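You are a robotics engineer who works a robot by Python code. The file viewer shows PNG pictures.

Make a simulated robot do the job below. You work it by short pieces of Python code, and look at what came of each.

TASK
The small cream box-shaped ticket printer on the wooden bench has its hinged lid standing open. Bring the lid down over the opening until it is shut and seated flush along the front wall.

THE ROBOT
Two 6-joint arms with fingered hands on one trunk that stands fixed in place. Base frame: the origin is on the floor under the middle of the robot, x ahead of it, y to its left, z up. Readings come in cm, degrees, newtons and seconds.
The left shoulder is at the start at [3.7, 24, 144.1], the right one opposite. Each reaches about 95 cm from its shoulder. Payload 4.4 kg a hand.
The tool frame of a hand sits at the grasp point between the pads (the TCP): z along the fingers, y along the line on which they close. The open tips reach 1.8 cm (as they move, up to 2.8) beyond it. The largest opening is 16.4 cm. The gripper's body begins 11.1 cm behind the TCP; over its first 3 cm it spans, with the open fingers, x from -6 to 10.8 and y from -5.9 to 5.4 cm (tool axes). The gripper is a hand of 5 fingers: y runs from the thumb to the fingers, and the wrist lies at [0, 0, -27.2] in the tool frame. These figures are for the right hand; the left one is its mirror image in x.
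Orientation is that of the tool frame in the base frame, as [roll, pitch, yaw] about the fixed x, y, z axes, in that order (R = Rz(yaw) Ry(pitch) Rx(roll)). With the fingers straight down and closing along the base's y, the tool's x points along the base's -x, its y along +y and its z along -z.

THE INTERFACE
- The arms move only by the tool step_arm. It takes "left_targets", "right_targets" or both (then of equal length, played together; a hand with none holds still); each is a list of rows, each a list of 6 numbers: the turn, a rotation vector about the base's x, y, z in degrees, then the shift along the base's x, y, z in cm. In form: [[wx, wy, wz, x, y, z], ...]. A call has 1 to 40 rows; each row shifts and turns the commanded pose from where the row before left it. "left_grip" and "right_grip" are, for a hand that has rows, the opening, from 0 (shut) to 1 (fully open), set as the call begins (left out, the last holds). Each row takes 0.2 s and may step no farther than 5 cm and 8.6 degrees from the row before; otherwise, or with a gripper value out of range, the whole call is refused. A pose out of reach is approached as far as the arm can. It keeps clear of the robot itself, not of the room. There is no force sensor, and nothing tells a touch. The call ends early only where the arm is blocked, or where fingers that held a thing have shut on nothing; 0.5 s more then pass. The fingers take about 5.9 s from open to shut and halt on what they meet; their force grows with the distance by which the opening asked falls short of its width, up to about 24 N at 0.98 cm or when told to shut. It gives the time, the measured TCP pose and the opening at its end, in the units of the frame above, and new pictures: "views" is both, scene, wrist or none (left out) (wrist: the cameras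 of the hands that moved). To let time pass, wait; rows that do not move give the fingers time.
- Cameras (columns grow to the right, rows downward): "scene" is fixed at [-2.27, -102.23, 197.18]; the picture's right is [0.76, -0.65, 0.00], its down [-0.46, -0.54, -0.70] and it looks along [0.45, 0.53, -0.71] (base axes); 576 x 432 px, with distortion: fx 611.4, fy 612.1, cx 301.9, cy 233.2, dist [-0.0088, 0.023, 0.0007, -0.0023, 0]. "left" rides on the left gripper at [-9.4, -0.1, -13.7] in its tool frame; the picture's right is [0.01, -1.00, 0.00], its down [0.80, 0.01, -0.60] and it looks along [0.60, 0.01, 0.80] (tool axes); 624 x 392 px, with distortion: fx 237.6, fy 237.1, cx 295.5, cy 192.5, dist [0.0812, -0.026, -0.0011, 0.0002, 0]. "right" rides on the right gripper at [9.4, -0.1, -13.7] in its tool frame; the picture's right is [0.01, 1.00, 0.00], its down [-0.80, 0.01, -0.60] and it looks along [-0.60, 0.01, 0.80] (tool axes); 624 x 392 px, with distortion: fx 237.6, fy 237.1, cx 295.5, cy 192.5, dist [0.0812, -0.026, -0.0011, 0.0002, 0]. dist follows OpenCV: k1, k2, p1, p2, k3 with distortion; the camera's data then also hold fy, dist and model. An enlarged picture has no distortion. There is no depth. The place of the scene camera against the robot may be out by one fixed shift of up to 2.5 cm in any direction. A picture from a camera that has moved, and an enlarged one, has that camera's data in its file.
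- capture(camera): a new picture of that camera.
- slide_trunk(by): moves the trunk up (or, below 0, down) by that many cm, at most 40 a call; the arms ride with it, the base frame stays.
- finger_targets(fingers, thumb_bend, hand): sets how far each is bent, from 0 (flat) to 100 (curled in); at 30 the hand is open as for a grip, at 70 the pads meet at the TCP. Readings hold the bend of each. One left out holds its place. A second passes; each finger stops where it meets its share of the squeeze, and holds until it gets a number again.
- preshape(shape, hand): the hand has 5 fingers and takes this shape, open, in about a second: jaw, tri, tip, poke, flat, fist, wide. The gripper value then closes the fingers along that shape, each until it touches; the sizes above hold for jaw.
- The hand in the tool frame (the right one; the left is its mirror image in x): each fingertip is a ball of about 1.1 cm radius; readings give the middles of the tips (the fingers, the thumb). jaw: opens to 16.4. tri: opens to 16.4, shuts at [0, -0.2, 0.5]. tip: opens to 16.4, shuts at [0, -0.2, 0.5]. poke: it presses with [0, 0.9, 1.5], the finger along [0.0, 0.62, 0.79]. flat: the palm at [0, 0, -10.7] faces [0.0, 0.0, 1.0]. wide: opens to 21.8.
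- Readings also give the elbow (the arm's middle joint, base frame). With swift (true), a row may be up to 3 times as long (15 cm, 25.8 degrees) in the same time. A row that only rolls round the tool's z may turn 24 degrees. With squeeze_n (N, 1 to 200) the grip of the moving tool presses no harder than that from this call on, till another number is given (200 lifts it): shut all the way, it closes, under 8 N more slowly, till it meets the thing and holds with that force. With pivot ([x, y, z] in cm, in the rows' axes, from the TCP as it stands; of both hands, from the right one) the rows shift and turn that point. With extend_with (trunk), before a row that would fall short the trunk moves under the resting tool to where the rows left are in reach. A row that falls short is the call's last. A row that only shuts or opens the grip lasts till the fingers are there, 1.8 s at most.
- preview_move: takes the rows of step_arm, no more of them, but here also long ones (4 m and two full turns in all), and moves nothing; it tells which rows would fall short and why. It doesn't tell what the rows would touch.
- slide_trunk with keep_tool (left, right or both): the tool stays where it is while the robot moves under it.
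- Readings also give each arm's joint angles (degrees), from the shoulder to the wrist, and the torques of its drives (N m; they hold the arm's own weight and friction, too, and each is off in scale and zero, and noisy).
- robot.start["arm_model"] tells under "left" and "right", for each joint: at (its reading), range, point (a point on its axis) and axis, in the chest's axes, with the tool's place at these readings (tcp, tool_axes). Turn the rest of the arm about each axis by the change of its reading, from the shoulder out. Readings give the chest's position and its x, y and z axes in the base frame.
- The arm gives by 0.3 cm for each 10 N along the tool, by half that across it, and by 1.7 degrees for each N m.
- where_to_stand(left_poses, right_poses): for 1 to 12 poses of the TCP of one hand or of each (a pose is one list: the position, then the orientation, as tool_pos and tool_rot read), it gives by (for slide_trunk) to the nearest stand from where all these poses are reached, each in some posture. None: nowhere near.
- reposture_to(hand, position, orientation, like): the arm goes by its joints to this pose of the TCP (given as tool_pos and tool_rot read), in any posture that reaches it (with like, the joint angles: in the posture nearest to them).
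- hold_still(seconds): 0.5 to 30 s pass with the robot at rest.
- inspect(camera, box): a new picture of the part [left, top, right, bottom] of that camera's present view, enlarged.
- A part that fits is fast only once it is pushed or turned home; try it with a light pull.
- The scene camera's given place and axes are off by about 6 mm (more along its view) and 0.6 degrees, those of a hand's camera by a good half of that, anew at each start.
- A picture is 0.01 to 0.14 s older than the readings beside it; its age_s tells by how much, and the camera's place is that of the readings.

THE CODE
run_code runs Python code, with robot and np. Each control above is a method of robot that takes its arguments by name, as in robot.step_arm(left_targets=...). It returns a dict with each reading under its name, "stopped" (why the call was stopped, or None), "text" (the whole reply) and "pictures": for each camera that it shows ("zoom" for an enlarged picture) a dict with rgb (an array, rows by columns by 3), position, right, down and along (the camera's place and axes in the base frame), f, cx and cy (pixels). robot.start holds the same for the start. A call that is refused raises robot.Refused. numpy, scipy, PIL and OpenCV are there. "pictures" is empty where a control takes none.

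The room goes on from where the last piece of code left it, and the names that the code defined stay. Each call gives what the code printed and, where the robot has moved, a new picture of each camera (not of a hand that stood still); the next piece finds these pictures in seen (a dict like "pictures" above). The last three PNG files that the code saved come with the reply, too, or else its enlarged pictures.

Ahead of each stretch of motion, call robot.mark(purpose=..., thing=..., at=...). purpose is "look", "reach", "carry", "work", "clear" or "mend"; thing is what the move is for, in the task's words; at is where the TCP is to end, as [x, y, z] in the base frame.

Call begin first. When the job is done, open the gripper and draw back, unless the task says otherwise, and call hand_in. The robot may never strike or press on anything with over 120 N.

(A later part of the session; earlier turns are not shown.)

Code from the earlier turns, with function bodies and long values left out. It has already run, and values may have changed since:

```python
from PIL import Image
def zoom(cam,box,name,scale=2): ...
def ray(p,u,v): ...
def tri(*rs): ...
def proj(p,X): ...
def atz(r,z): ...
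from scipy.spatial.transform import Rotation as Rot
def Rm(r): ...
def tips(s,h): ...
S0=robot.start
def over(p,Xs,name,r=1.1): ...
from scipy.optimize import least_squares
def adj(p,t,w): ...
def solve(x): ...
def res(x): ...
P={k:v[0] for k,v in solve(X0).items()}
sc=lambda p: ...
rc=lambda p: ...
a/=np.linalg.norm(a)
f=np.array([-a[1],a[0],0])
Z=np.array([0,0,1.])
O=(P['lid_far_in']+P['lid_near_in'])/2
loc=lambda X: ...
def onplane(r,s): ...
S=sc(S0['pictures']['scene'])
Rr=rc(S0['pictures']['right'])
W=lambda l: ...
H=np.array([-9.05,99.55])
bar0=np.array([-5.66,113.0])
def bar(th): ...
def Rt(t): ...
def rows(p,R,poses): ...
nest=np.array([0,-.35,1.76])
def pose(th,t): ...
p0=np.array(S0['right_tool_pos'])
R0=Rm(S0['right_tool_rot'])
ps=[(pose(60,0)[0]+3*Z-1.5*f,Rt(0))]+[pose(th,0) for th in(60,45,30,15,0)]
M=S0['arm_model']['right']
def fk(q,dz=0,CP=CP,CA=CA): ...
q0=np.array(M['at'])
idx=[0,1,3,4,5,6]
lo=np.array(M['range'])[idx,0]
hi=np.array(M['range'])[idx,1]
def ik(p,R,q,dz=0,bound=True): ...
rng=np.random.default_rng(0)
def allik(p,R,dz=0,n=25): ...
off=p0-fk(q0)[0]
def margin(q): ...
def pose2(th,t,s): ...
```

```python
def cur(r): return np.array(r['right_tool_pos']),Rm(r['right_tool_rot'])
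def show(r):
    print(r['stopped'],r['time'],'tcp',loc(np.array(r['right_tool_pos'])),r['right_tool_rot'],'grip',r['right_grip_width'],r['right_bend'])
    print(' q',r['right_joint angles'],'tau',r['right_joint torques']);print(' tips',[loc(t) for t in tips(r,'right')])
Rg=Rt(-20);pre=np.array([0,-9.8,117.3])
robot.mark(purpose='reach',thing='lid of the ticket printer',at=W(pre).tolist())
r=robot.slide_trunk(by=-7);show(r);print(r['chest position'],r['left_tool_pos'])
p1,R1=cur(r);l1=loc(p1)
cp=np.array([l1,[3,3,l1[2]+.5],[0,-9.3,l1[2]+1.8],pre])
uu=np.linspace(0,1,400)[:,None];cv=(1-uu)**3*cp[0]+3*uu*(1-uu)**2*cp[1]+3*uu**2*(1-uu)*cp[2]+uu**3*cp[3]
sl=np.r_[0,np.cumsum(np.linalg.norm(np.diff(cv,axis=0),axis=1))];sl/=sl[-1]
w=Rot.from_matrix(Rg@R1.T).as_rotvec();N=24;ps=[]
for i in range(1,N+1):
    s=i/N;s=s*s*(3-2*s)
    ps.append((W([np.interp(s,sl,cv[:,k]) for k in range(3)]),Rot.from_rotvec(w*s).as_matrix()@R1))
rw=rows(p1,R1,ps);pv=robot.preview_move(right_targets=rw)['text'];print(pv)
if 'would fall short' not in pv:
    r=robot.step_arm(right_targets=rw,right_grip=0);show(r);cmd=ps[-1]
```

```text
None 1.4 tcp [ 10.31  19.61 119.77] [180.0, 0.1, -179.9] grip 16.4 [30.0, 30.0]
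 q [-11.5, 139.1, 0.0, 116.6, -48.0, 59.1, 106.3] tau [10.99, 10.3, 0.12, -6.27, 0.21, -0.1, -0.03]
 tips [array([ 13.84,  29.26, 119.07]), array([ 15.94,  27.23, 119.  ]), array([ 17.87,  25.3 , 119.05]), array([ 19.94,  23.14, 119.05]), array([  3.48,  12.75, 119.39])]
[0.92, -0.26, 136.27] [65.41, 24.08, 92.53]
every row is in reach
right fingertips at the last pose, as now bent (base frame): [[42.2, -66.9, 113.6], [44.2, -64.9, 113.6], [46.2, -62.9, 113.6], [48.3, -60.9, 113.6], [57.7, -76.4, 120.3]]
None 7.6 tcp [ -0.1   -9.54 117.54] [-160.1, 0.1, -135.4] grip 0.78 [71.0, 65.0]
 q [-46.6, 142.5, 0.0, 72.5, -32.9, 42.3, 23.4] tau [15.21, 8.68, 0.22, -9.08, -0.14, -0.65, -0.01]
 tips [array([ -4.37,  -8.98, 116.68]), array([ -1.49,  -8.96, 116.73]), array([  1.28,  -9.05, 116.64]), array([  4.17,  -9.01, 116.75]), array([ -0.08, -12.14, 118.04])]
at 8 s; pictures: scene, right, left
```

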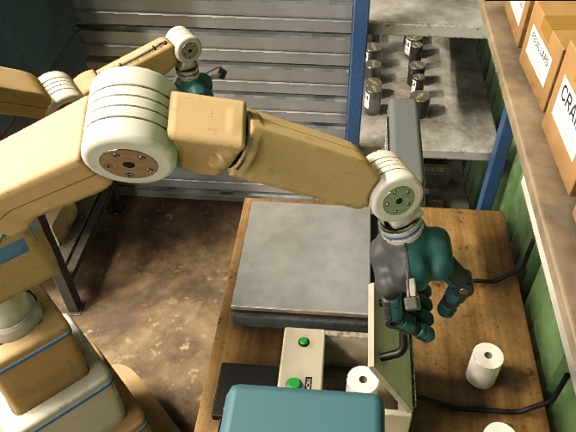

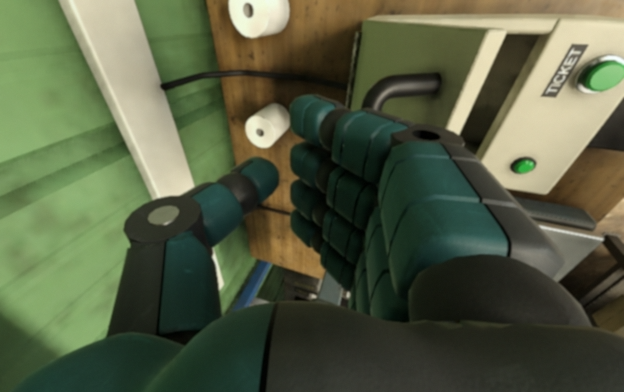

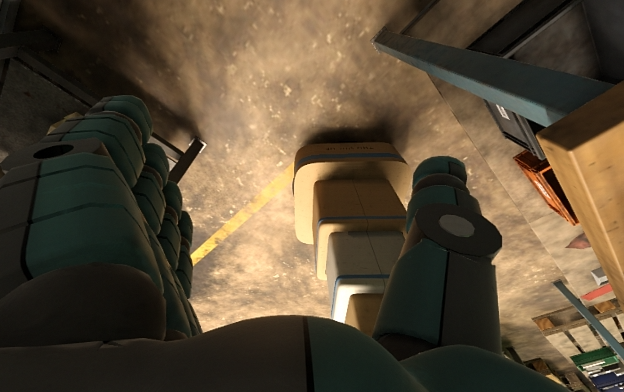

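```python
c=robot.capture(camera='right');print(c['text'])
F=zoom('right',[270,0,600,200],'f.png');G=zoom('scene',[335,275,465,425],'g.png')
mod=[W([s*5.5,-5.66,113]) for s in(-1,1)]+[W([-5.5,-2.2,111.23]),P['lid_near_in'],P['lid_near_out'],P['smallbtn'],P['bigbtn'],W([-7.44,-9.05,99.6]),W([-8.4,7.39,98.34])]
over(rc(F),mod+list(tips(r,'right')),'f.png',.7);over(sc(G),mod+list(tips(r,'right')),'g.png',.7)
```

```text
taken
f.png (1248, 776) 948.2 101.9 742.9
g.png (1152, 870) 3546.0 5.9 -241.7
[ 44.73 -71.01 113.  ] 422.77543905218135 329.97768277631724 41.921142060925156
[ 52.51 -63.23 113.  ] 324.4175144789872 822.3144543249081 29.54608800868311
[ 42.28 -68.56 111.23] 640.4042860501614 324.84473513069975 40.90333403170414
[ 38.63 -69.07 112.85] 909.5519880176369 134.09944241427695 52.514049081295035
[ 39.28 -69.78 113.31] 836.7121360744777 130.12441181740803 52.99570130434798
[ 40.14 -51.71  99.35] 983.4428573022509 651.2854780071767 23.88537037296369
[ 32.73 -57.75  99.88] 1281.8898983141503 309.9862976112456 31.01744974760369
[ 45.76 -74.78  99.6 ] 353.5135206674894 124.49910427856628 25.888270480031455
[ 33.45 -63.83  98.34] 1099.1251373868286 97.03442903481584 30.77950259731707
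[ 47.88 -72.56 116.68] 164.00330341041777 443.7020701690957 45.30807494108949
[ 49.9  -70.5  116.73] 156.73331884199922 609.741232873342 40.60101290316505
[ 51.92 -68.6  116.64] 147.64820265608293 734.8275107290586 36.65638068870885
[ 53.94 -66.53 116.75] 142.6525985323521 849.5803614252106 33.59752105379191
[ 53.15 -71.76 118.04] -37.32959290478888 680.9345677152226 38.881620950218164
[ 44.73 -71.01 113.  ] 596.7041236002094 450.3586313675948 25.342289696024796
[ 52.51 -63.23 113.  ] 583.3706816399684 136.45678092232475 23.506164400350933
[ 42.28 -68.56 111.23] 464.98196445708714 477.1786767690631 24.97010781946723
[ 38.63 -69.07 112.85] 389.58105629712014 531.249522642096 25.76897158549958
[ 39.28 -69.78 113.31] 426.48228237513325 525.8432895142619 25.88061152938664
[ 40.14 -51.71  99.35] 15.304293051613584 377.6846024591111 21.417048541507977
[ 32.73 -57.75  99.88] -39.96481889940072 624.3561660611556 22.781150533208542
[ 45.76 -74.78  99.6 ] 659.5458488398151 763.3378506182289 23.415284640518465
[ 33.45 -63.83  98.34] 107.6921595325891 773.1787263451226 23.164543904618284
[ 47.88 -72.56 116.68] 735.1391811635908 347.0968393014775 25.879843945608208
[ 49.9  -70.5  116.73] 727.8744820566507 259.60963955261747 25.357775251298662
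[ 51.92 -68.6  116.64] 724.4054847581524 181.7929191211703 24.85380157848867
[ 53.94 -66.53 116.75] 717.4538993445576 99.09306201029176 24.381943450045945
[ 53.15 -71.76 118.04] 848.1296501538394 197.36950843189948 25.39380185137006
at 8 s; pictures: f.png, g.png
```

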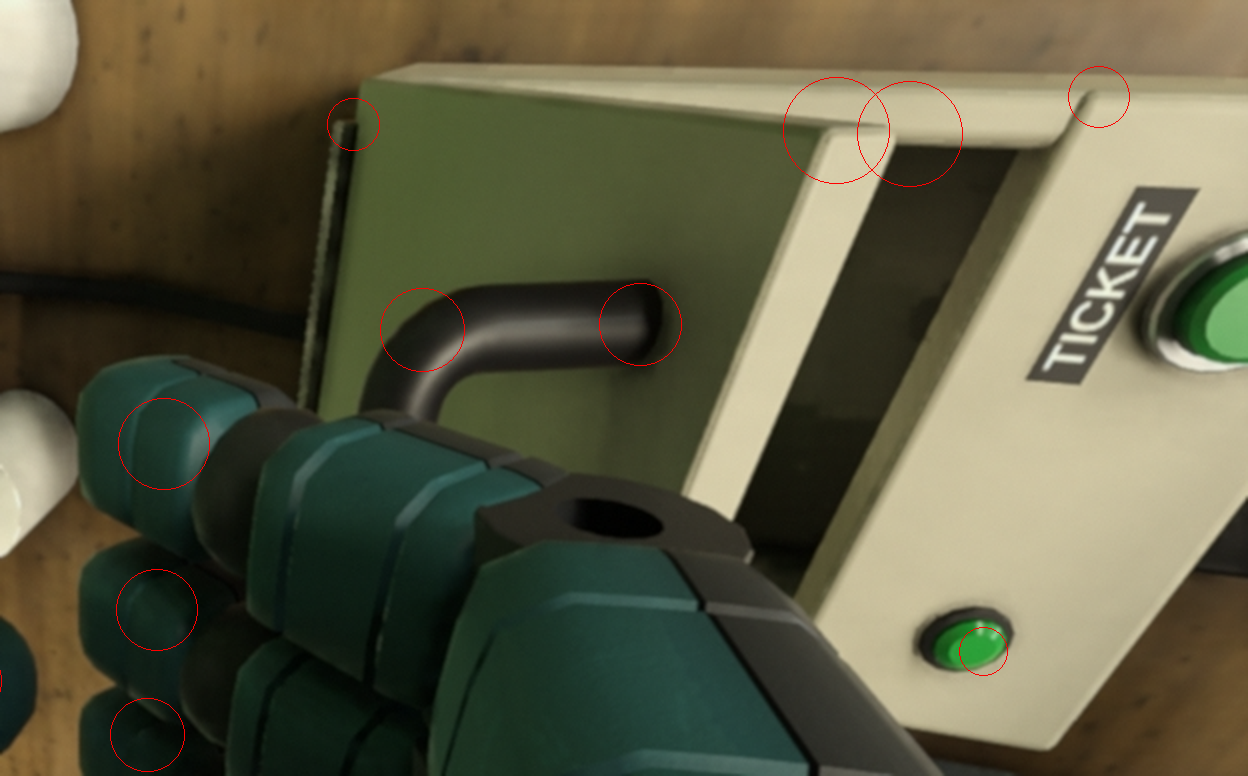

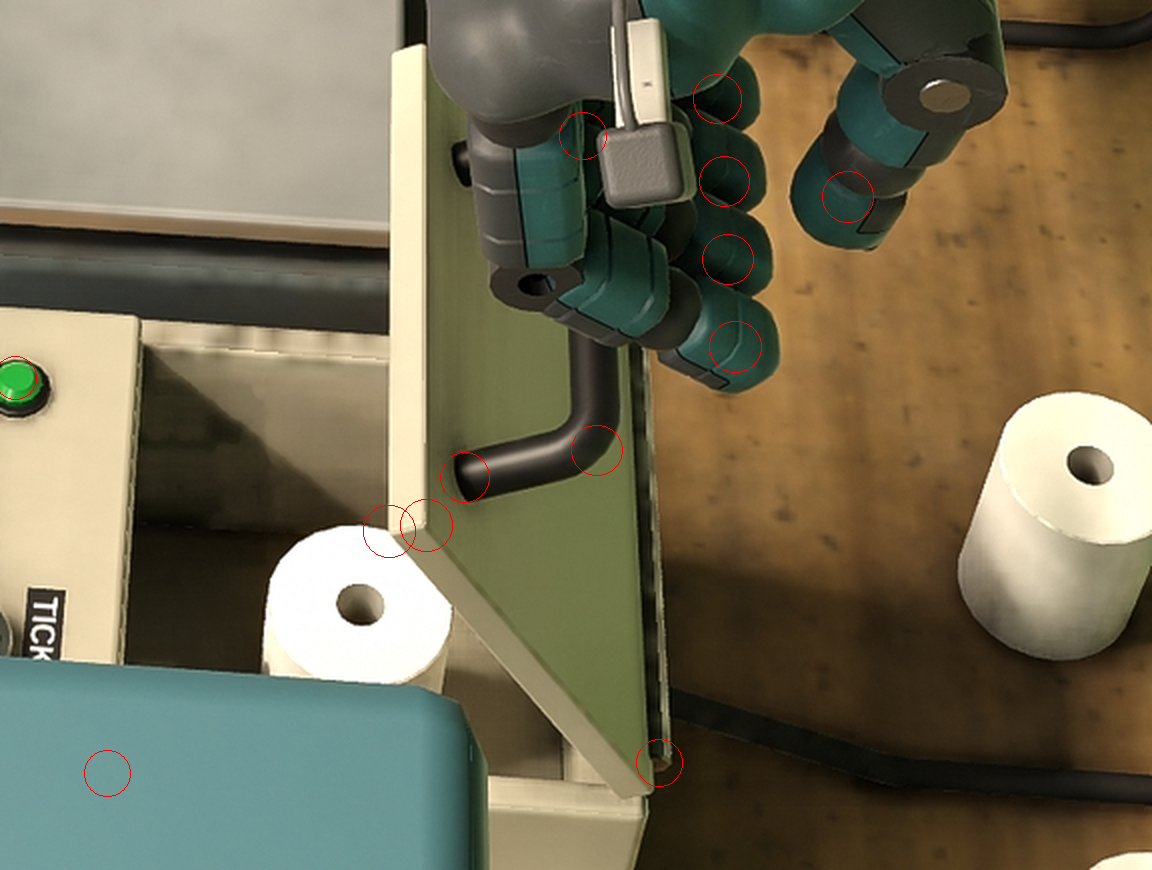

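```python
pip=loc(onplane(ray(rc(F),612,518),-5.7));pip2=loc(onplane(ray(sc(G),537,285),-5.7));print(pip,pip2,loc(tri(ray(rc(F),612,518),ray(sc(G),537,285))[0]))
C0=np.mean([loc(t) for t in tips(r,'right')[:4]],axis=0);print(C0,np.degrees(np.arctan2(pip[2]-C0[2],pip[1]-C0[1])))
print(r['text']);print(loc(F['position']),loc(seen['right']['position']),loc(cur(r)[0]+cur(r)[1]@[9.4,-.1,-13.7]))
```

```text
[ -5.7   -3.23 120.69] [ -5.7   -3.19 120.73] [ -5.68  -3.21 120.67]
[ -0.1  -9.  116.7] 34.66221029748738
time: 7.6
left_tool_pos: [65.41, 24.1, 92.48]
left_tool_rot: [179.9, -0.1, -180.0]
left_grip_width: 16.41
left_shape: jaw
left_bend: [30.0, 30.0]
left_fingertips: [[-4.33, 9.26, 0.56], [-1.35, 9.24, 0.6], [1.41, 9.34, 0.65], [4.28, 9.29, 0.59], [0.06, -9.69, 0.3]]
left_joint angles: [48.9, 12.5, 0.0, 54.8, 14.4, -101.9, 96.8]
left_joint torques: [32.51, 7.82, -0.61, 9.29, 0.1, 0.55, 0.07]
left_elbow: [32.14, 27.72, 116.39]
right_tool_pos: [51.29, -69.93, 117.54]
right_tool_rot: [-160.1, 0.1, -135.4]
right_grip_width: 0.78
right_shape: jaw
right_bend: [71.0, 65.0]
right_fingertips: [[4.27, 0.78, 0.62], [1.39, 0.81, 0.57], [-1.38, 0.78, 0.68], [-4.27, 0.8, 0.56], [-0.04, -2.62, 0.42]]
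right_joint angles: [-46.6, 142.5, 0.0, 72.5, -32.9, 42.3, 23.4]
right_joint torques: [15.21, 8.68, 0.22, -9.08, -0.14, -0.65, -0.01]
right_elbow: [17.39, -47.85, 156.53]
right joints allow a turn about the tool's z of: [150.0, -190.0]
trunk travel left (down, up): [-61.5, 12.7]
chest position: [0.89, -0.27, 136.32]
chest axes: [[1.0, 0.0001, -0.0099], [0.0, 1.0, 0.0025], [0.0099, -0.0025, 0.9999]]
[ -9.67  -4.84 130.45] [ -9.67  -4.84 130.45] [ -9.49  -4.9  130.44]
at 8 s; pictures: none, as the robot has not moved
```

```python
tipc=np.array([0,.8,.6])
def pose3(th,t,d,gap=0):
    R=Rt(t);sl=np.radians(55+t);s=np.array([np.cos(sl),np.sin(sl)]);n=np.array([np.sin(sl),-np.cos(sl)])
    C=bar(th)-(1.8+gap)*n-d*s
    return W([0,*C])-R@tipc,R
qn=np.array(r['right_joint angles']);off=cur(r)[0]-fk(qn,-7)[0];print(off)
for te in(-20,-25,-30,-35,-40):
    q=qn;print(te)
    for u in np.linspace(0,1,7):
        p,R=pose3(60-61.5*u,-20+(te+20)*u*u,1.7-.5*u);q,e=ik(p-off,R,np.array([-50,142,0,85,-30,40,20.]),-7,False);print('  ',loc(p),q.round(),round(e,2))
```

```text
[ 0.73 -0.26 -0.73]
-20
   [ -0.    -8.63 114.34] [-49. 143.   0.  76. -33.  38.  24.] 0.0
   [ -0.    -6.22 113.57] [-44. 139.   0.  83. -45.  37.  34.] 0.0
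   [ -0.    -4.   112.39] [-40. 136.   0.  90. -56.  36.  43.] 0.0
   [ -0.    -2.03 110.86] [-37. 133.   0.  95. -66.  36.  51.] 0.0
   [  0.    -0.37 109.  ] [-37. 131.   0.  99. -73.  35.  58.] 0.0
   [  0.     0.93 106.9 ] [-40. 132.   0. 102. -77.  32.  63.] 0.0
   [  0.     1.83 104.61] [-45. 134.   0. 103. -79.  27.  68.] 0.0
-25
   [ -0.    -8.63 114.34] [-49. 143.   0.  76. -33.  38.  24.] 0.0
   [  0.    -6.22 113.57] [-44. 139.   0.  83. -46.  37.  34.] 0.0
   [  0.    -3.99 112.42] [-39. 135.   0.  90. -59.  36.  45.] 0.0
   [ -0.    -1.99 110.92] [-36. 131.   0.  96. -71.  37.  55.] 0.0
   [  0.    -0.3  109.11] [-35. 128.   0. 102. -81.  36.  64.] 0.0
   [ -0.     1.03 107.06] [-37. 128.   0. 105. -91.  34.  74.] 0.0
   [  0.     1.98 104.83] [ -42.  130.    0.  108. -101.   29.   86.] 0.0
-30
   [ -0.    -8.63 114.34] [-49. 143.   0.  76. -33.  38.  24.] 0.0
   [  0.    -6.22 113.58] [-44. 139.   0.  84. -46.  37.  35.] 0.0
   [  0.    -3.97 112.45] [-38. 135.   0.  91. -61.  36.  47.] 0.0
   [ -0.    -1.96 110.98] [-35. 130.   0.  98. -76.  37.  59.] 0.0
   [  0.    -0.24 109.21] [-32. 125.   0. 104. -90.  38.  70.] 0.0
   [ -0.     1.14 107.21] [ -34.  123.    0.  109. -103.   38.   82.] 0.0
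   [ -0.     2.15 105.03] [ -40.  127.    0.  113. -118.   34.   99.] 0.0
-35
   [ -0.    -8.63 114.34] [-49. 143.   0.  76. -33.  38.  24.] 0.0
   [ -0.    -6.21 113.59] [-43. 139.   0.  84. -47.  36.  35.] 0.0
   [ -0.    -3.96 112.48] [-38. 134.   0.  92. -63.  36.  48.] 0.0
   [  0.    -1.92 111.03] [-33. 128.   0.  99. -80.  38.  62.] 0.0
   [ -0.    -0.17 109.31] [-30. 122.   0. 107. -98.  41.  75.] 0.0
   [ -0.     1.26 107.35] [ -30.  118.    0.  113. -113.   43.   88.] 0.0
   [  0.     2.33 105.22] [ -39.  124.    0.  117. -131.   38.  110.] 0.0
-40
   [ -0.    -8.63 114.34] [-49. 143.   0.  76. -33.  38.  24.] 0.0
   [  0.    -6.21 113.59] [-43. 139.   0.  84. -47.  36.  36.] 0.0
   [ -0.    -3.94 112.5 ] [-37. 134.   0.  93. -65.  36.  50.] 0.0
   [ -0.    -1.89 111.09] [-32. 127.   0. 101. -85.  39.  65.] 0.0
   [ -0.   -0.1 109.4] [ -26.  116.    0.  109. -105.   46.   78.] 0.0
   [  0.     1.39 107.49] [ -26.  111.    0.  116. -122.   51.   90.] 0.11
   [ -0.     2.54 105.39] [ -41.  125.    0.  120. -144.   42.  122.] 0.0
at 8 s; pictures: none, as the robot has not moved
```

```python
key=[loc(cmd[0])];ts=[-20.]
key.append(loc(pose3(60,-20,1.7,1.0)[0]));ts.append(-20.)
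for u in np.linspace(.08,1,16):
    t=-20-10*u*u;key.append(loc(pose3(60-62*u,t,1.7-.4*u)[0]));ts.append(t)
key=np.array(key);sl=np.r_[0,np.cumsum(np.linalg.norm(np.diff(key,axis=0),axis=1))];print(sl[-1]);sl/=sl[-1]
from scipy.interpolate import PchipInterpolator as PI
sp=PI(sl,np.c_[key,ts]);N=22;ps=[]
for i in range(1,N+1):
    s=i/N;s=s*s*(3-2*s);v=sp(s);ps.append((W(v[:3]),Rt(v[3])))
rw=rows(*cmd,ps);pv=robot.preview_move(right_targets=rw)['text'];print(pv)
print('elbow',loc(fk([-34,123,0,109,-103,38,82],-7)[2][3]))
if 'would fall short' not in pv:
    robot.mark(purpose='work',thing='lid of the ticket printer',at=ps[-1][0].tolist())
    r=robot.step_arm(right_targets=rw);show(r);cmd=ps[-1];print('cmd',loc(cmd[0]))
    F=zoom('right',[170,0,560,260],'f.png');G=zoom('scene',[285,315,435,432],'g.png')
```

```text
18.01699095395329
every row is in reach
right fingertips at the last pose, as now bent (base frame): [[39.5, -64.3, 104.1], [41.5, -62.2, 104.1], [43.5, -60.2, 104.1], [45.6, -58.2, 104.1], [44.4, -63.1, 105.9]]
elbow [-19.38  31.06 152.79]
None 12.6 tcp [  0.07   2.44 105.2 ] [-150.1, 0.4, -135.0] grip 0.0 [72.0, 71.0]
 q [-39.2, 126.3, 0.0, 113.0, -118.0, 33.6, 99.6] tau [7.64, 8.56, 0.01, -1.48, 0.0, -0.43, -0.12]
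 tips [array([ -4.23,   2.56, 104.45]), array([ -1.33,   2.52, 104.43]), array([  1.49,   2.6 , 104.47]), array([  4.39,   2.62, 104.54]), array([  0.07,   1.29, 105.55])]
cmd [ -0.     2.09 104.87]
f.png (1248, 776) 734.6 427.9 570.5
g.png (1152, 870) 4545.0 142.7 -607.1
at 13 s; pictures: scene, right, f.png, g.png
```

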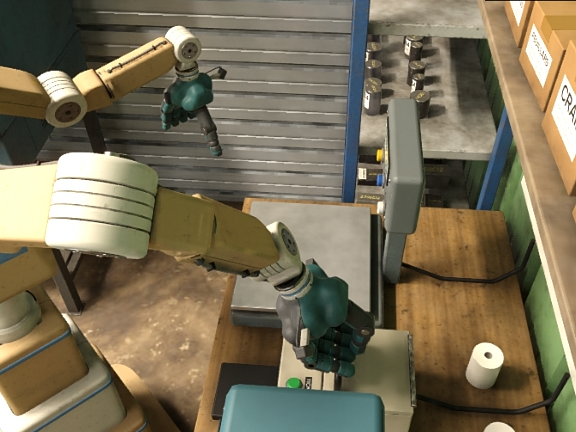

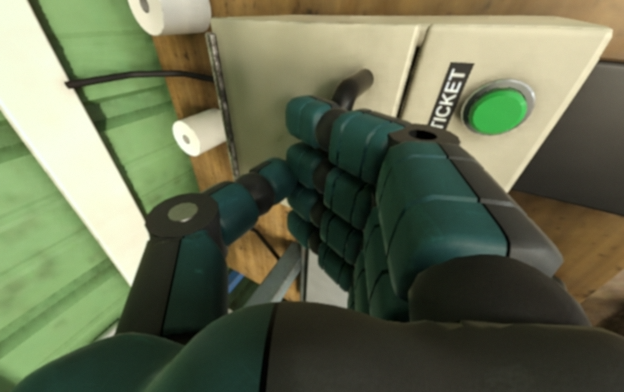

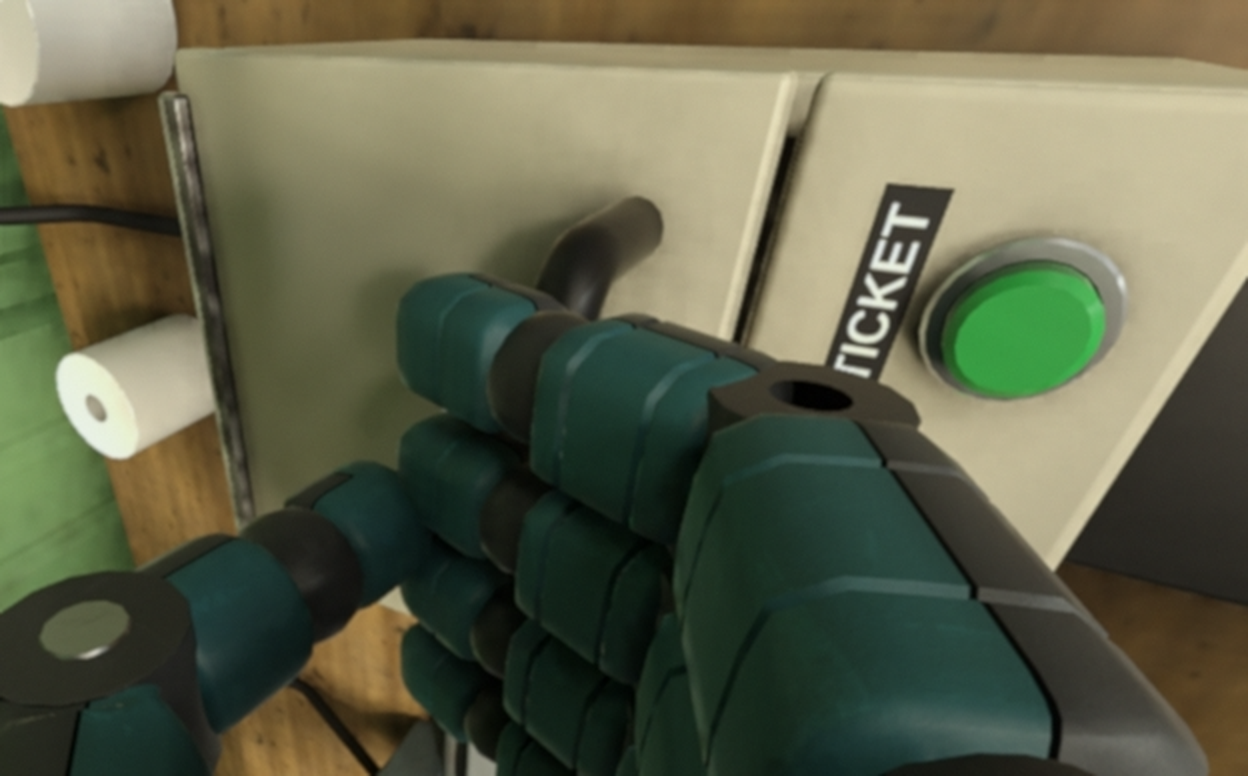

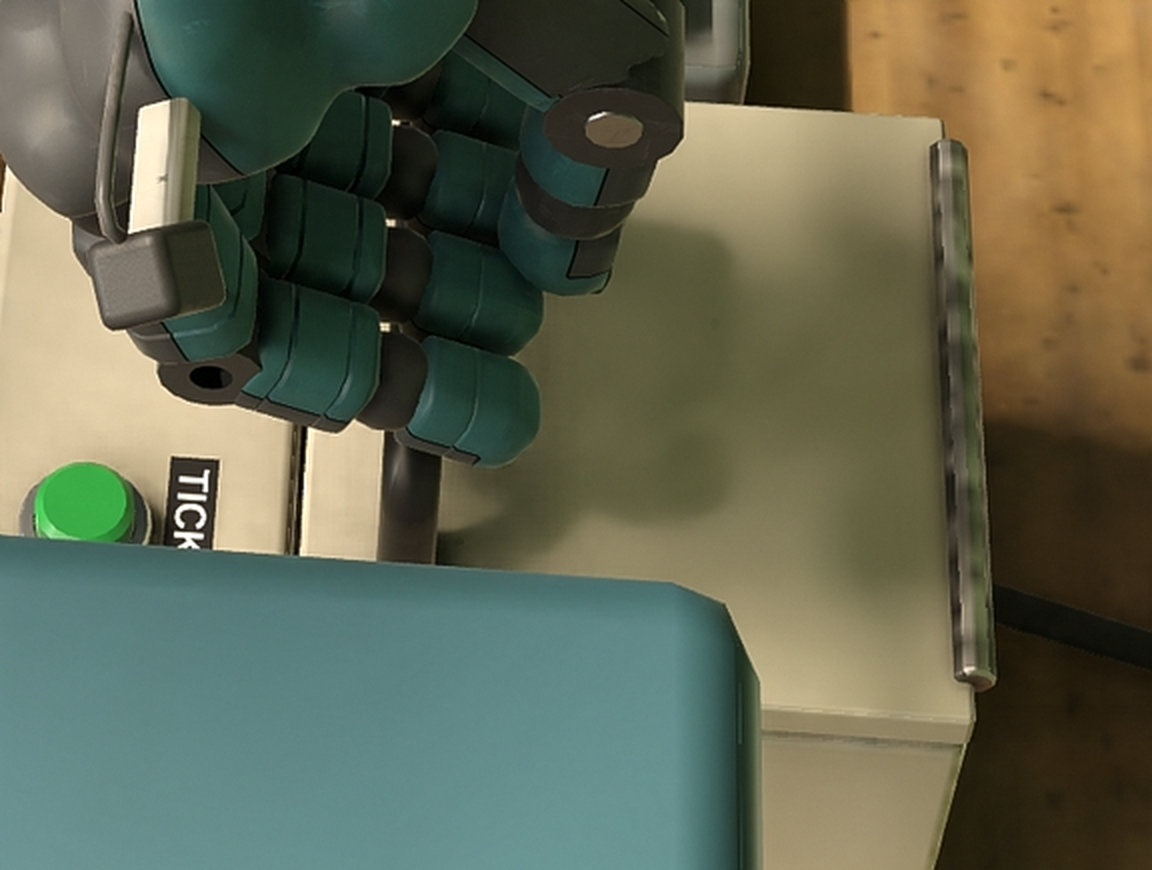

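```python
for n,uv,s in[('top1',(765,709),-8.44),('top2',(972,720),-8.44),('seam1',(765,733),-8.44),('seam2',(964,743),-8.44),('far1',(690,103),8.44),('far2',(940,119),8.44)]:
    print(n,loc(onplane(ray(sc(G),*uv),s)))
def lidpt(pt,th):
    d=np.radians(th-60);v=np.array(pt[1:])-H
    return W([pt[0],*(H+np.array([v[0]*np.cos(d)-v[1]*np.sin(d),v[0]*np.sin(d)+v[1]*np.cos(d)]))])
for th in(-2,0,2,4): print(th,proj(rc(F),[lidpt([-8.44,-.92,113.31],th),lidpt([-5.5,-2.2,111.23],th),lidpt([-4,-5.66,113],th),W([-8.4,7.39,98.34])]).round().tolist())
print('bar from two views',)
for z in(102.5,103,103.5,104):print(z,loc(atz(ray(rc(F),570,290),z)),loc(atz(ray(sc(G),411,490),z)))
# torque per newton upward at the tip
for q in([-11.5,139.1,0,116.6,-48,59.1,106.3],[-46.6,142.5,0,72.5,-32.9,42.3,23.4],r['right_joint angles']):
    q=np.array(q);J=[];Jw=[]
    for i in range(7):
        d=np.zeros(7);d[i]=.01;u,v=fk(q+d),fk(q)
        J.append((u[0][2]-v[0][2])/np.radians(.01)/100);Jw.append(((u[0]-22*u[1][:,2])[2]-(v[0]-22*v[1][:,2])[2])/np.radians(.01)/100)
    print(np.array(J),np.array(Jw))
F2=zoom('right',[370,0,480,75],'f2.png');G2=zoom('scene',[370,390,430,432],'g2.png')
```

```text
top1 [-8.44 -4.05 99.39]
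top2 [-8.44 -8.81 99.58]
seam1 [-8.44 -4.16 98.26]
seam2 [-8.44 -8.77 98.47]
far1 [ 8.44 -2.37 99.56]
far2 [ 8.44 -8.78 99.58]
-2 [[805.0, 75.0], [650.0, 225.0], [578.0, 340.0], [833.0, 77.0]]
0 [[801.0, 76.0], [644.0, 229.0], [564.0, 346.0], [833.0, 77.0]]
2 [[797.0, 78.0], [638.0, 233.0], [549.0, 352.0], [833.0, 77.0]]
4 [[791.0, 80.0], [630.0, 238.0], [532.0, 358.0], [833.0, 77.0]]
bar from two views
102.5 [ -4.85   3.98 102.5 ] [ -5.19   4.44 102.5 ]
103 [ -5.     4.16 103.  ] [ -5.49   4.45 103.  ]
103.5 [ -5.15   4.33 103.5 ] [ -5.79   4.46 103.5 ]
104 [ -5.3   4.5 104. ] [ -6.09   4.47 104.  ]
[ 0.34  0.15  0.   -0.21 -0.   -0.   -0.  ] [ 0.34  0.15  0.   -0.21 -0.   -0.   -0.  ]
[ 0.46  0.21  0.   -0.36 -0.02 -0.09  0.  ] [ 0.41  0.18  0.   -0.29 -0.   -0.02  0.  ]
[ 0.39  0.21  0.   -0.21 -0.07  0.02  0.  ] [ 0.31  0.16  0.   -0.12 -0.01  0.    0.  ]
f2.png (1248, 776) 2556.2 -705.3 1983.5
g2.png (1152, 870) 11696.4 -1306.1 -2964.7
at 13 s; pictures: f2.png, g2.png
```

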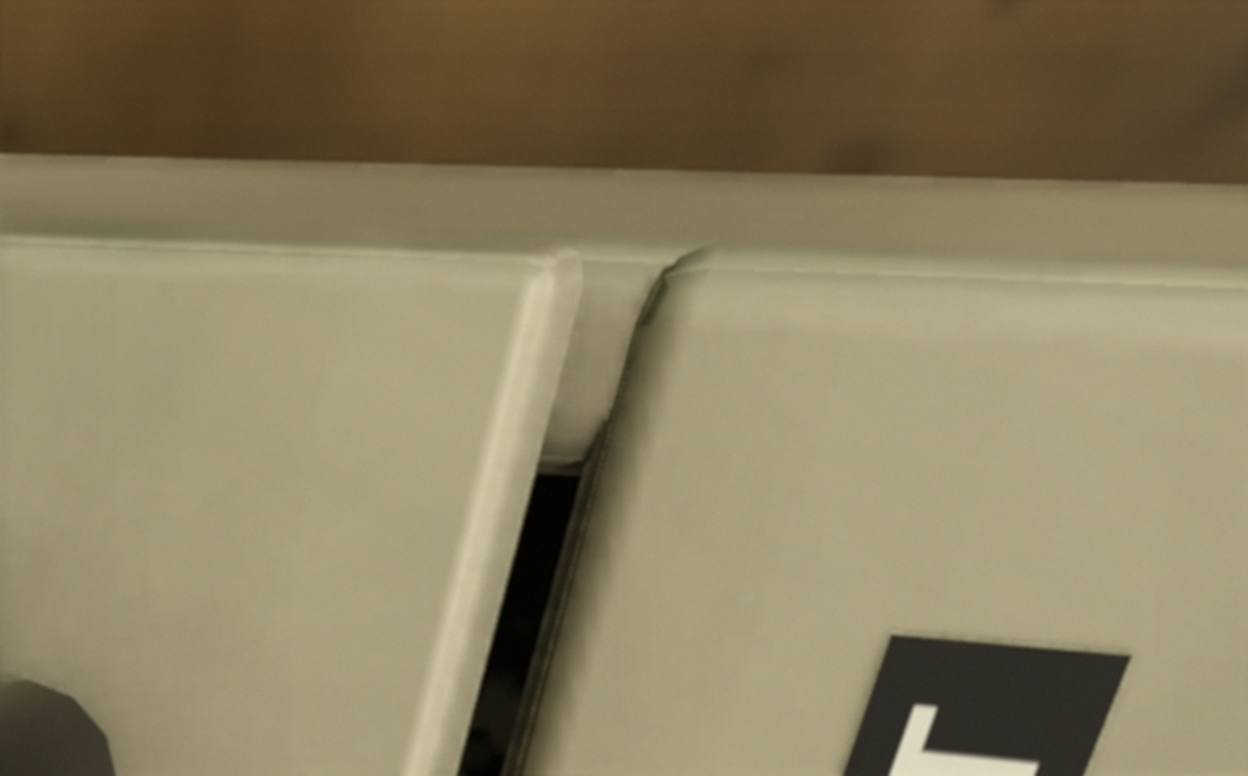

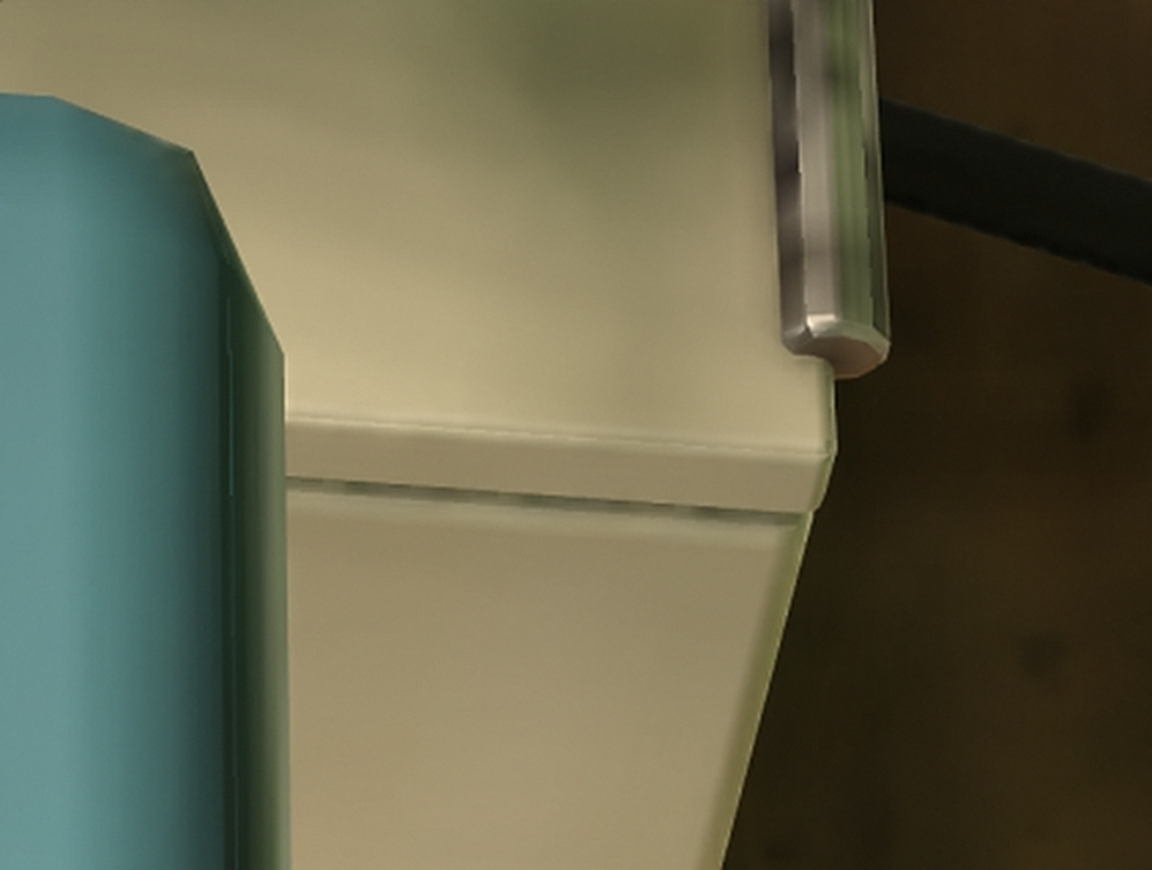

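```python
ps=[(cmd[0]-Z*d+f*d*.15,cmd[1]) for d in(.2,.5,.7)]
robot.mark(purpose='work',thing='lid of the ticket printer',at=ps[-1][0].tolist())
r=robot.step_arm(right_targets=rows(*cmd,ps));show(r);cmd=ps[-1];print('cmd',loc(cmd[0]))
Gb=zoom('scene',[285,315,435,432],'g.png');G3=zoom('scene',[370,390,430,432],'g2.png');F3=zoom('right',[370,0,480,75],'f2.png')
```

```text
None 13.5 tcp [  0.19   2.57 104.96] [-150.3, 0.6, -135.1] grip 0.0 [73.0, 70.0]
 q [-41.4, 128.4, 0.0, 112.2, -118.3, 30.9, 101.6] tau [1.77, 5.02, -0.13, 3.56, 1.31, -1.66, -0.09]
 tips [array([ -4.09,   2.55, 104.47]), array([ -1.21,   2.51, 104.48]), array([  1.63,   2.59, 104.56]), array([  4.46,   2.5 , 104.56]), array([  0.21,   1.19, 105.38])]
cmd [  0.     2.19 104.17]
g.png (1152, 870) 4545.0 142.7 -607.1
g2.png (1152, 870) 11696.4 -1306.1 -2964.7
f2.png (1248, 776) 2556.2 -705.3 1983.5
at 13 s; pictures: scene, g.png, g2.png, f2.png
```

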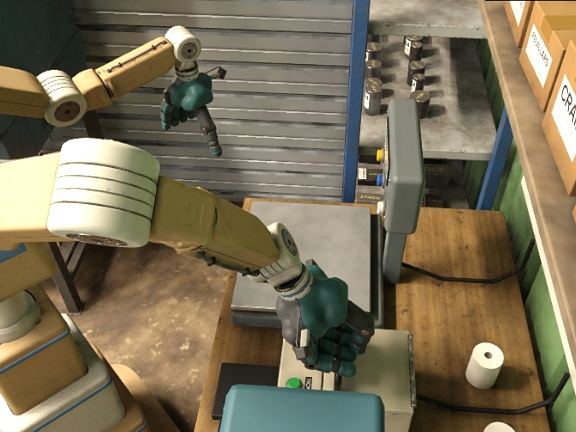

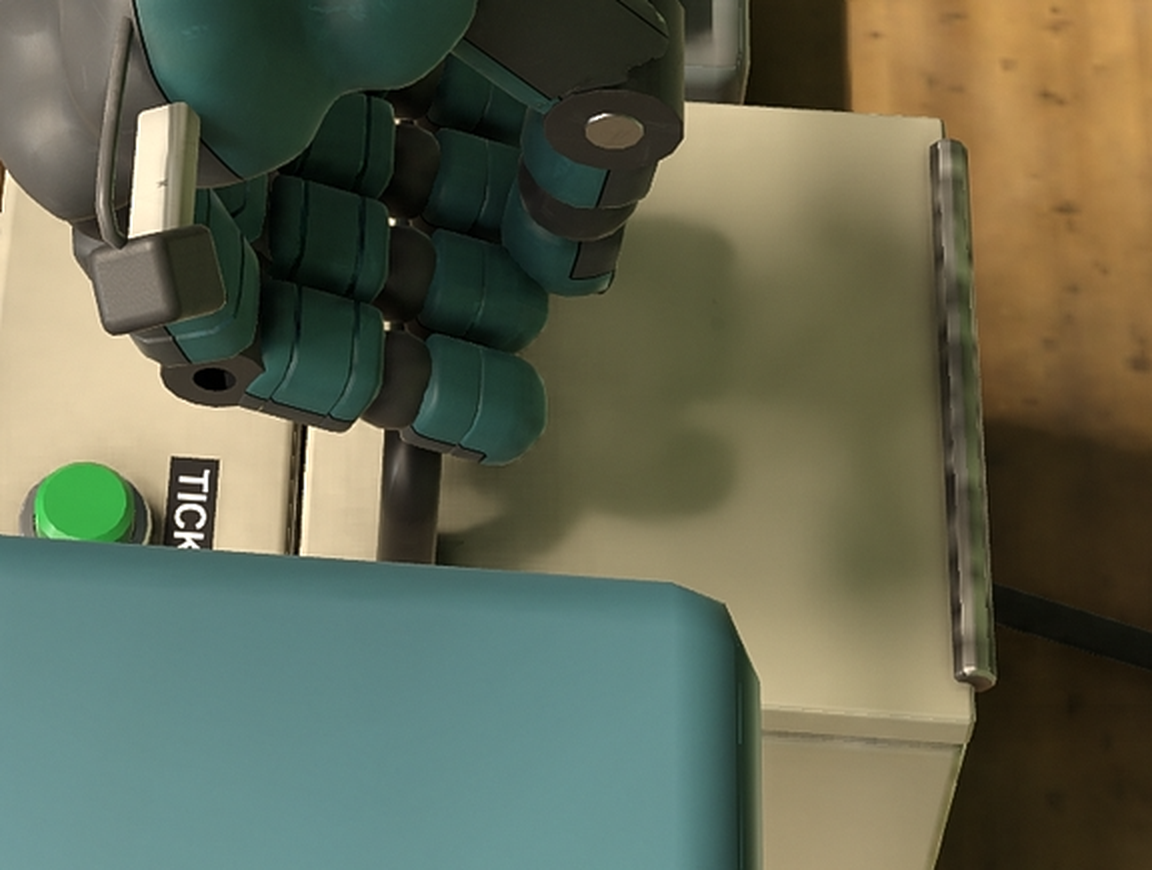

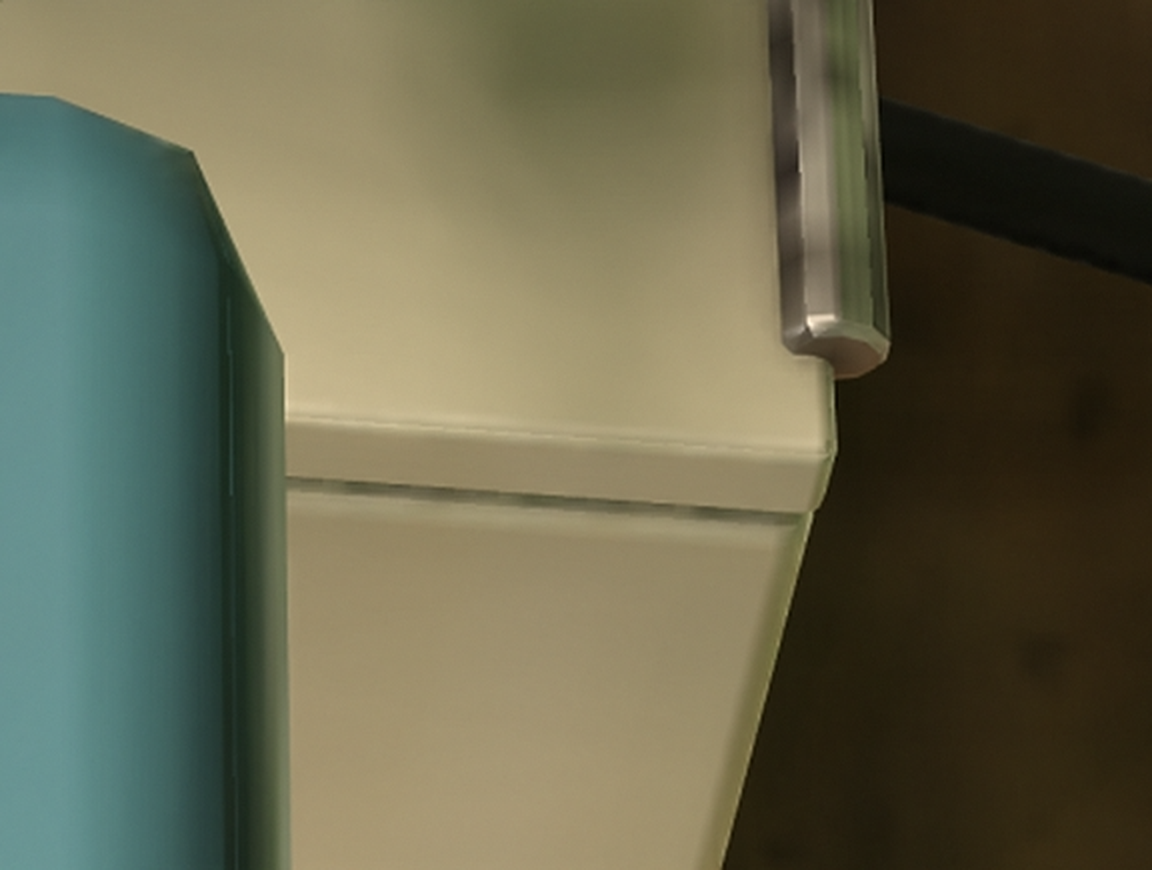

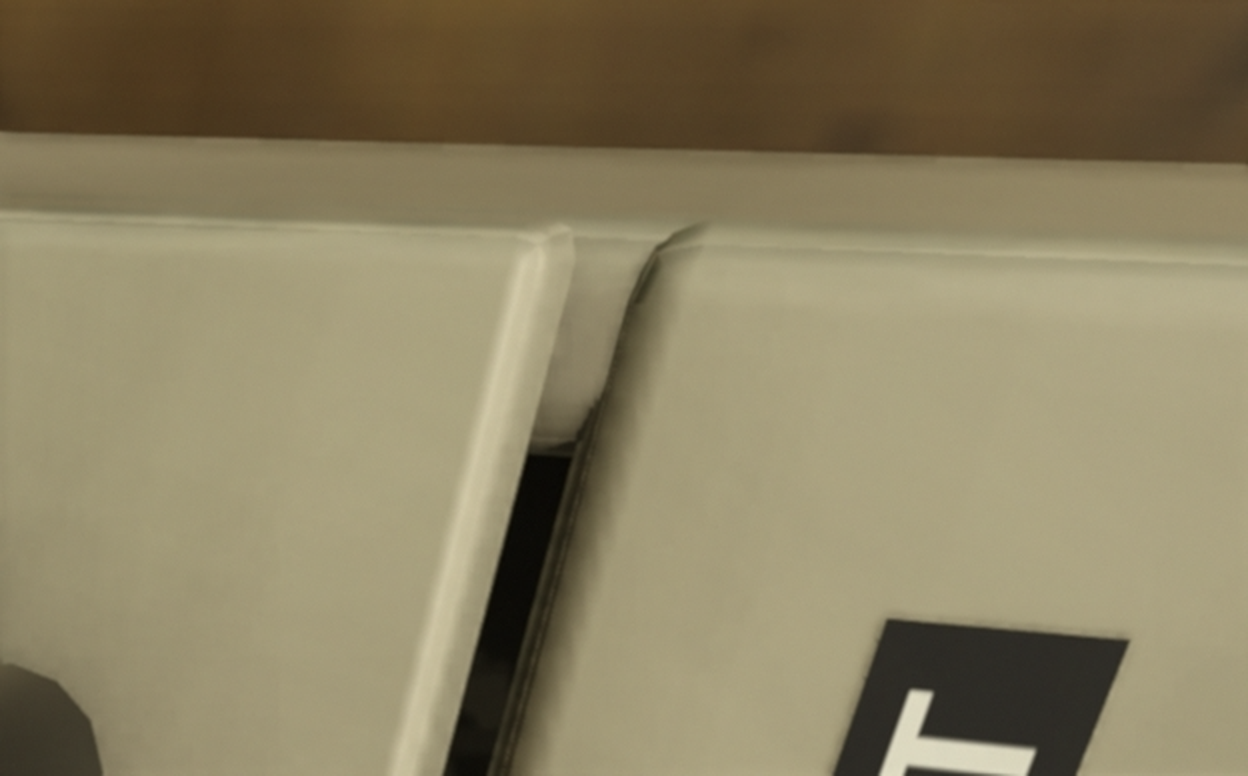

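```python
l1=loc(cmd[0]);end=np.array([11,21,119.])
cp=np.array([l1,l1+[1,0,8],[9,11,118],end])
cv=(1-uu)**3*cp[0]+3*uu*(1-uu)**2*cp[1]+3*uu**2*(1-uu)*cp[2]+uu**3*cp[3]
sl=np.r_[0,np.cumsum(np.linalg.norm(np.diff(cv,axis=0),axis=1))];sl/=sl[-1]
Re=Rot.from_rotvec(np.radians(-20)*Z).as_matrix()@Rt(0)
w=Rot.from_matrix(Re@cmd[1].T).as_rotvec();N=20;ps=[];q=np.array(r['right_joint angles'])
for i in range(1,N+1):
    u=i/N;s=.6*u*u*(3-2*u)+.4*u*(2-u)
    ps.append((W([np.interp(s,sl,cv[:,k]) for k in range(3)]),Rot.from_rotvec(w*s*(2-s)).as_matrix()@cmd[1]))
    q,e=ik(ps[-1][0]-off,ps[-1][1],q,-7);print(loc(ps[-1][0]),q.round(),round(e,2),loc(fk(q,-7)[2][3]).round())
rw=rows(*cmd,ps);print(robot.preview_move(right_targets=rw)['text'])
```

```text
[  0.21   2.26 105.39] [ -39.  128.    0.  111. -109.   33.   94.] 0.0 [-17.  30. 154.]
[  0.57   2.5  106.73] [-36. 127.   0. 110. -99.  36.  86.] 0.0 [-17.  31. 154.]
[  1.08   2.95 108.12] [-33. 128.   0. 108. -90.  39.  80.] 0.0 [-17.  31. 155.]
[  1.75   3.61 109.52] [-31. 129.   0. 107. -82.  42.  76.] 0.0 [-17.  31. 156.]
[  2.53   4.47 110.86] [-29. 131.   0. 106. -74.  44.  73.] 0.0 [-16.  32. 156.]
[  3.39   5.51 112.12] [-28. 132.   0. 105. -68.  46.  70.] 0.0 [-15.  32. 157.]
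[  4.3    6.69 113.28] [-27. 134.   0. 105. -62.  49.  69.] 0.0 [-15.  32. 158.]
[  5.23   8.   114.32] [-26. 136.   0. 105. -58.  51.  69.] 0.0 [-14.  33. 159.]
[  6.14   9.39 115.26] [-25. 137.   0. 105. -54.  52.  69.] 0.0 [-14.  33. 160.]
[  7.01  10.84 116.07] [-23. 138.   0. 106. -51.  54.  70.] 0.0 [-13.  34. 160.]
[  7.82  12.31 116.77] [-22. 139.   0. 107. -49.  55.  71.] 0.0 [-13.  34. 161.]
[  8.55  13.77 117.36] [-21. 140.   0. 108. -48.  56.  72.] 0.0 [-13.  35. 161.]
[  9.18  15.19 117.84] [-19. 140.   0. 110. -47.  56.  74.] 0.0 [-13.  35. 162.]
[  9.71  16.54 118.22] [-18. 141.   0. 112. -46.  56.  76.] 0.0 [-13.  35. 162.]
[ 10.14  17.77 118.5 ] [-16. 141.   0. 114. -46.  57.  77.] 0.0 [-13.  36. 163.]
[ 10.48  18.85 118.71] [-15. 141.   0. 115. -46.  57.  79.] 0.0 [-13.  36. 163.]
[ 10.72  19.75 118.85] [-14. 142.   0. 117. -46.  57.  80.] 0.0 [-13.  37. 163.]
[ 10.88  20.42 118.94] [-13. 142.   0. 118. -46.  57.  81.] 0.0 [-13.  37. 163.]
[ 10.97  20.85 118.98] [-12. 142.   0. 119. -46.  56.  82.] 0.0 [-13.  37. 163.]
[ 11.  21. 119.] [-12. 142.   0. 119. -46.  56.  82.] 0.0 [-13.  37. 163.]
every row is in reach
right fingertips at the last pose, as now bent (base frame): [[33.2, -42.0, 118.8], [35.9, -40.8, 118.8], [38.4, -39.6, 118.8], [41.0, -38.4, 118.8], [37.8, -41.6, 118.9]]
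at 13 s; pictures: scene
```

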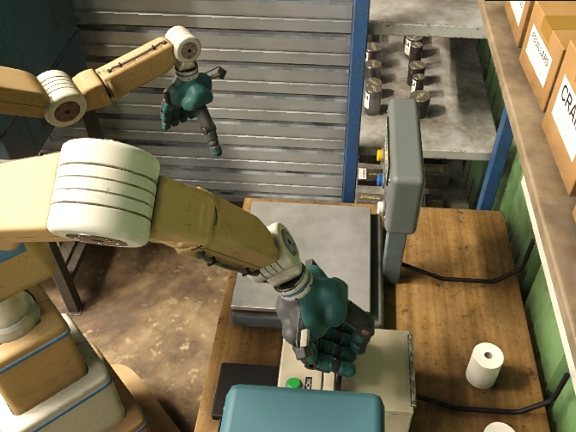

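```python
robot.mark(purpose='clear',thing='lid of the ticket printer',at=ps[-1][0].tolist())
r=robot.step_arm(right_targets=rw,right_grip=1,views='wrist');show(r);cmd=ps[-1]
uv=proj(rc(r['pictures']['right']),W([0,15,95.5]))[0];print(uv)
Gc=zoom('scene',[285,315,435,432],'g.png')
u,v=int(np.clip(uv[0],65,559)),int(np.clip(uv[1],60,332))
Fd=zoom('right',[u-65,v-60,u+65,v+60],'f.png')
```

```text
stopped in row 4 (right hand): the arm was blocked; the commanded pose is now the measured one 14.6 tcp [  0.62   1.02 108.97] [-153.7, -0.2, -138.0] grip 15.79 [31.0, 32.0]
 q [-33.0, 127.2, 0.0, 108.2, -97.7, 38.3, 83.2] tau [12.06, 11.36, 0.06, -4.61, -0.64, -0.04, 0.03]
 tips [array([ -3.26,   9.21, 104.35]), array([ -0.36,   9.01, 104.32]), array([  2.43,   8.98, 104.36]), array([  5.25,   8.75, 104.36]), array([  0.26,  -7.42, 112.63])]
[521.07 127.51]
g.png (1152, 870) 4545.0 142.7 -607.1
f.png (1248, 776) 1599.6 -813.3 809.9
at 15 s; pictures: scene, right, g.png, f.png
```

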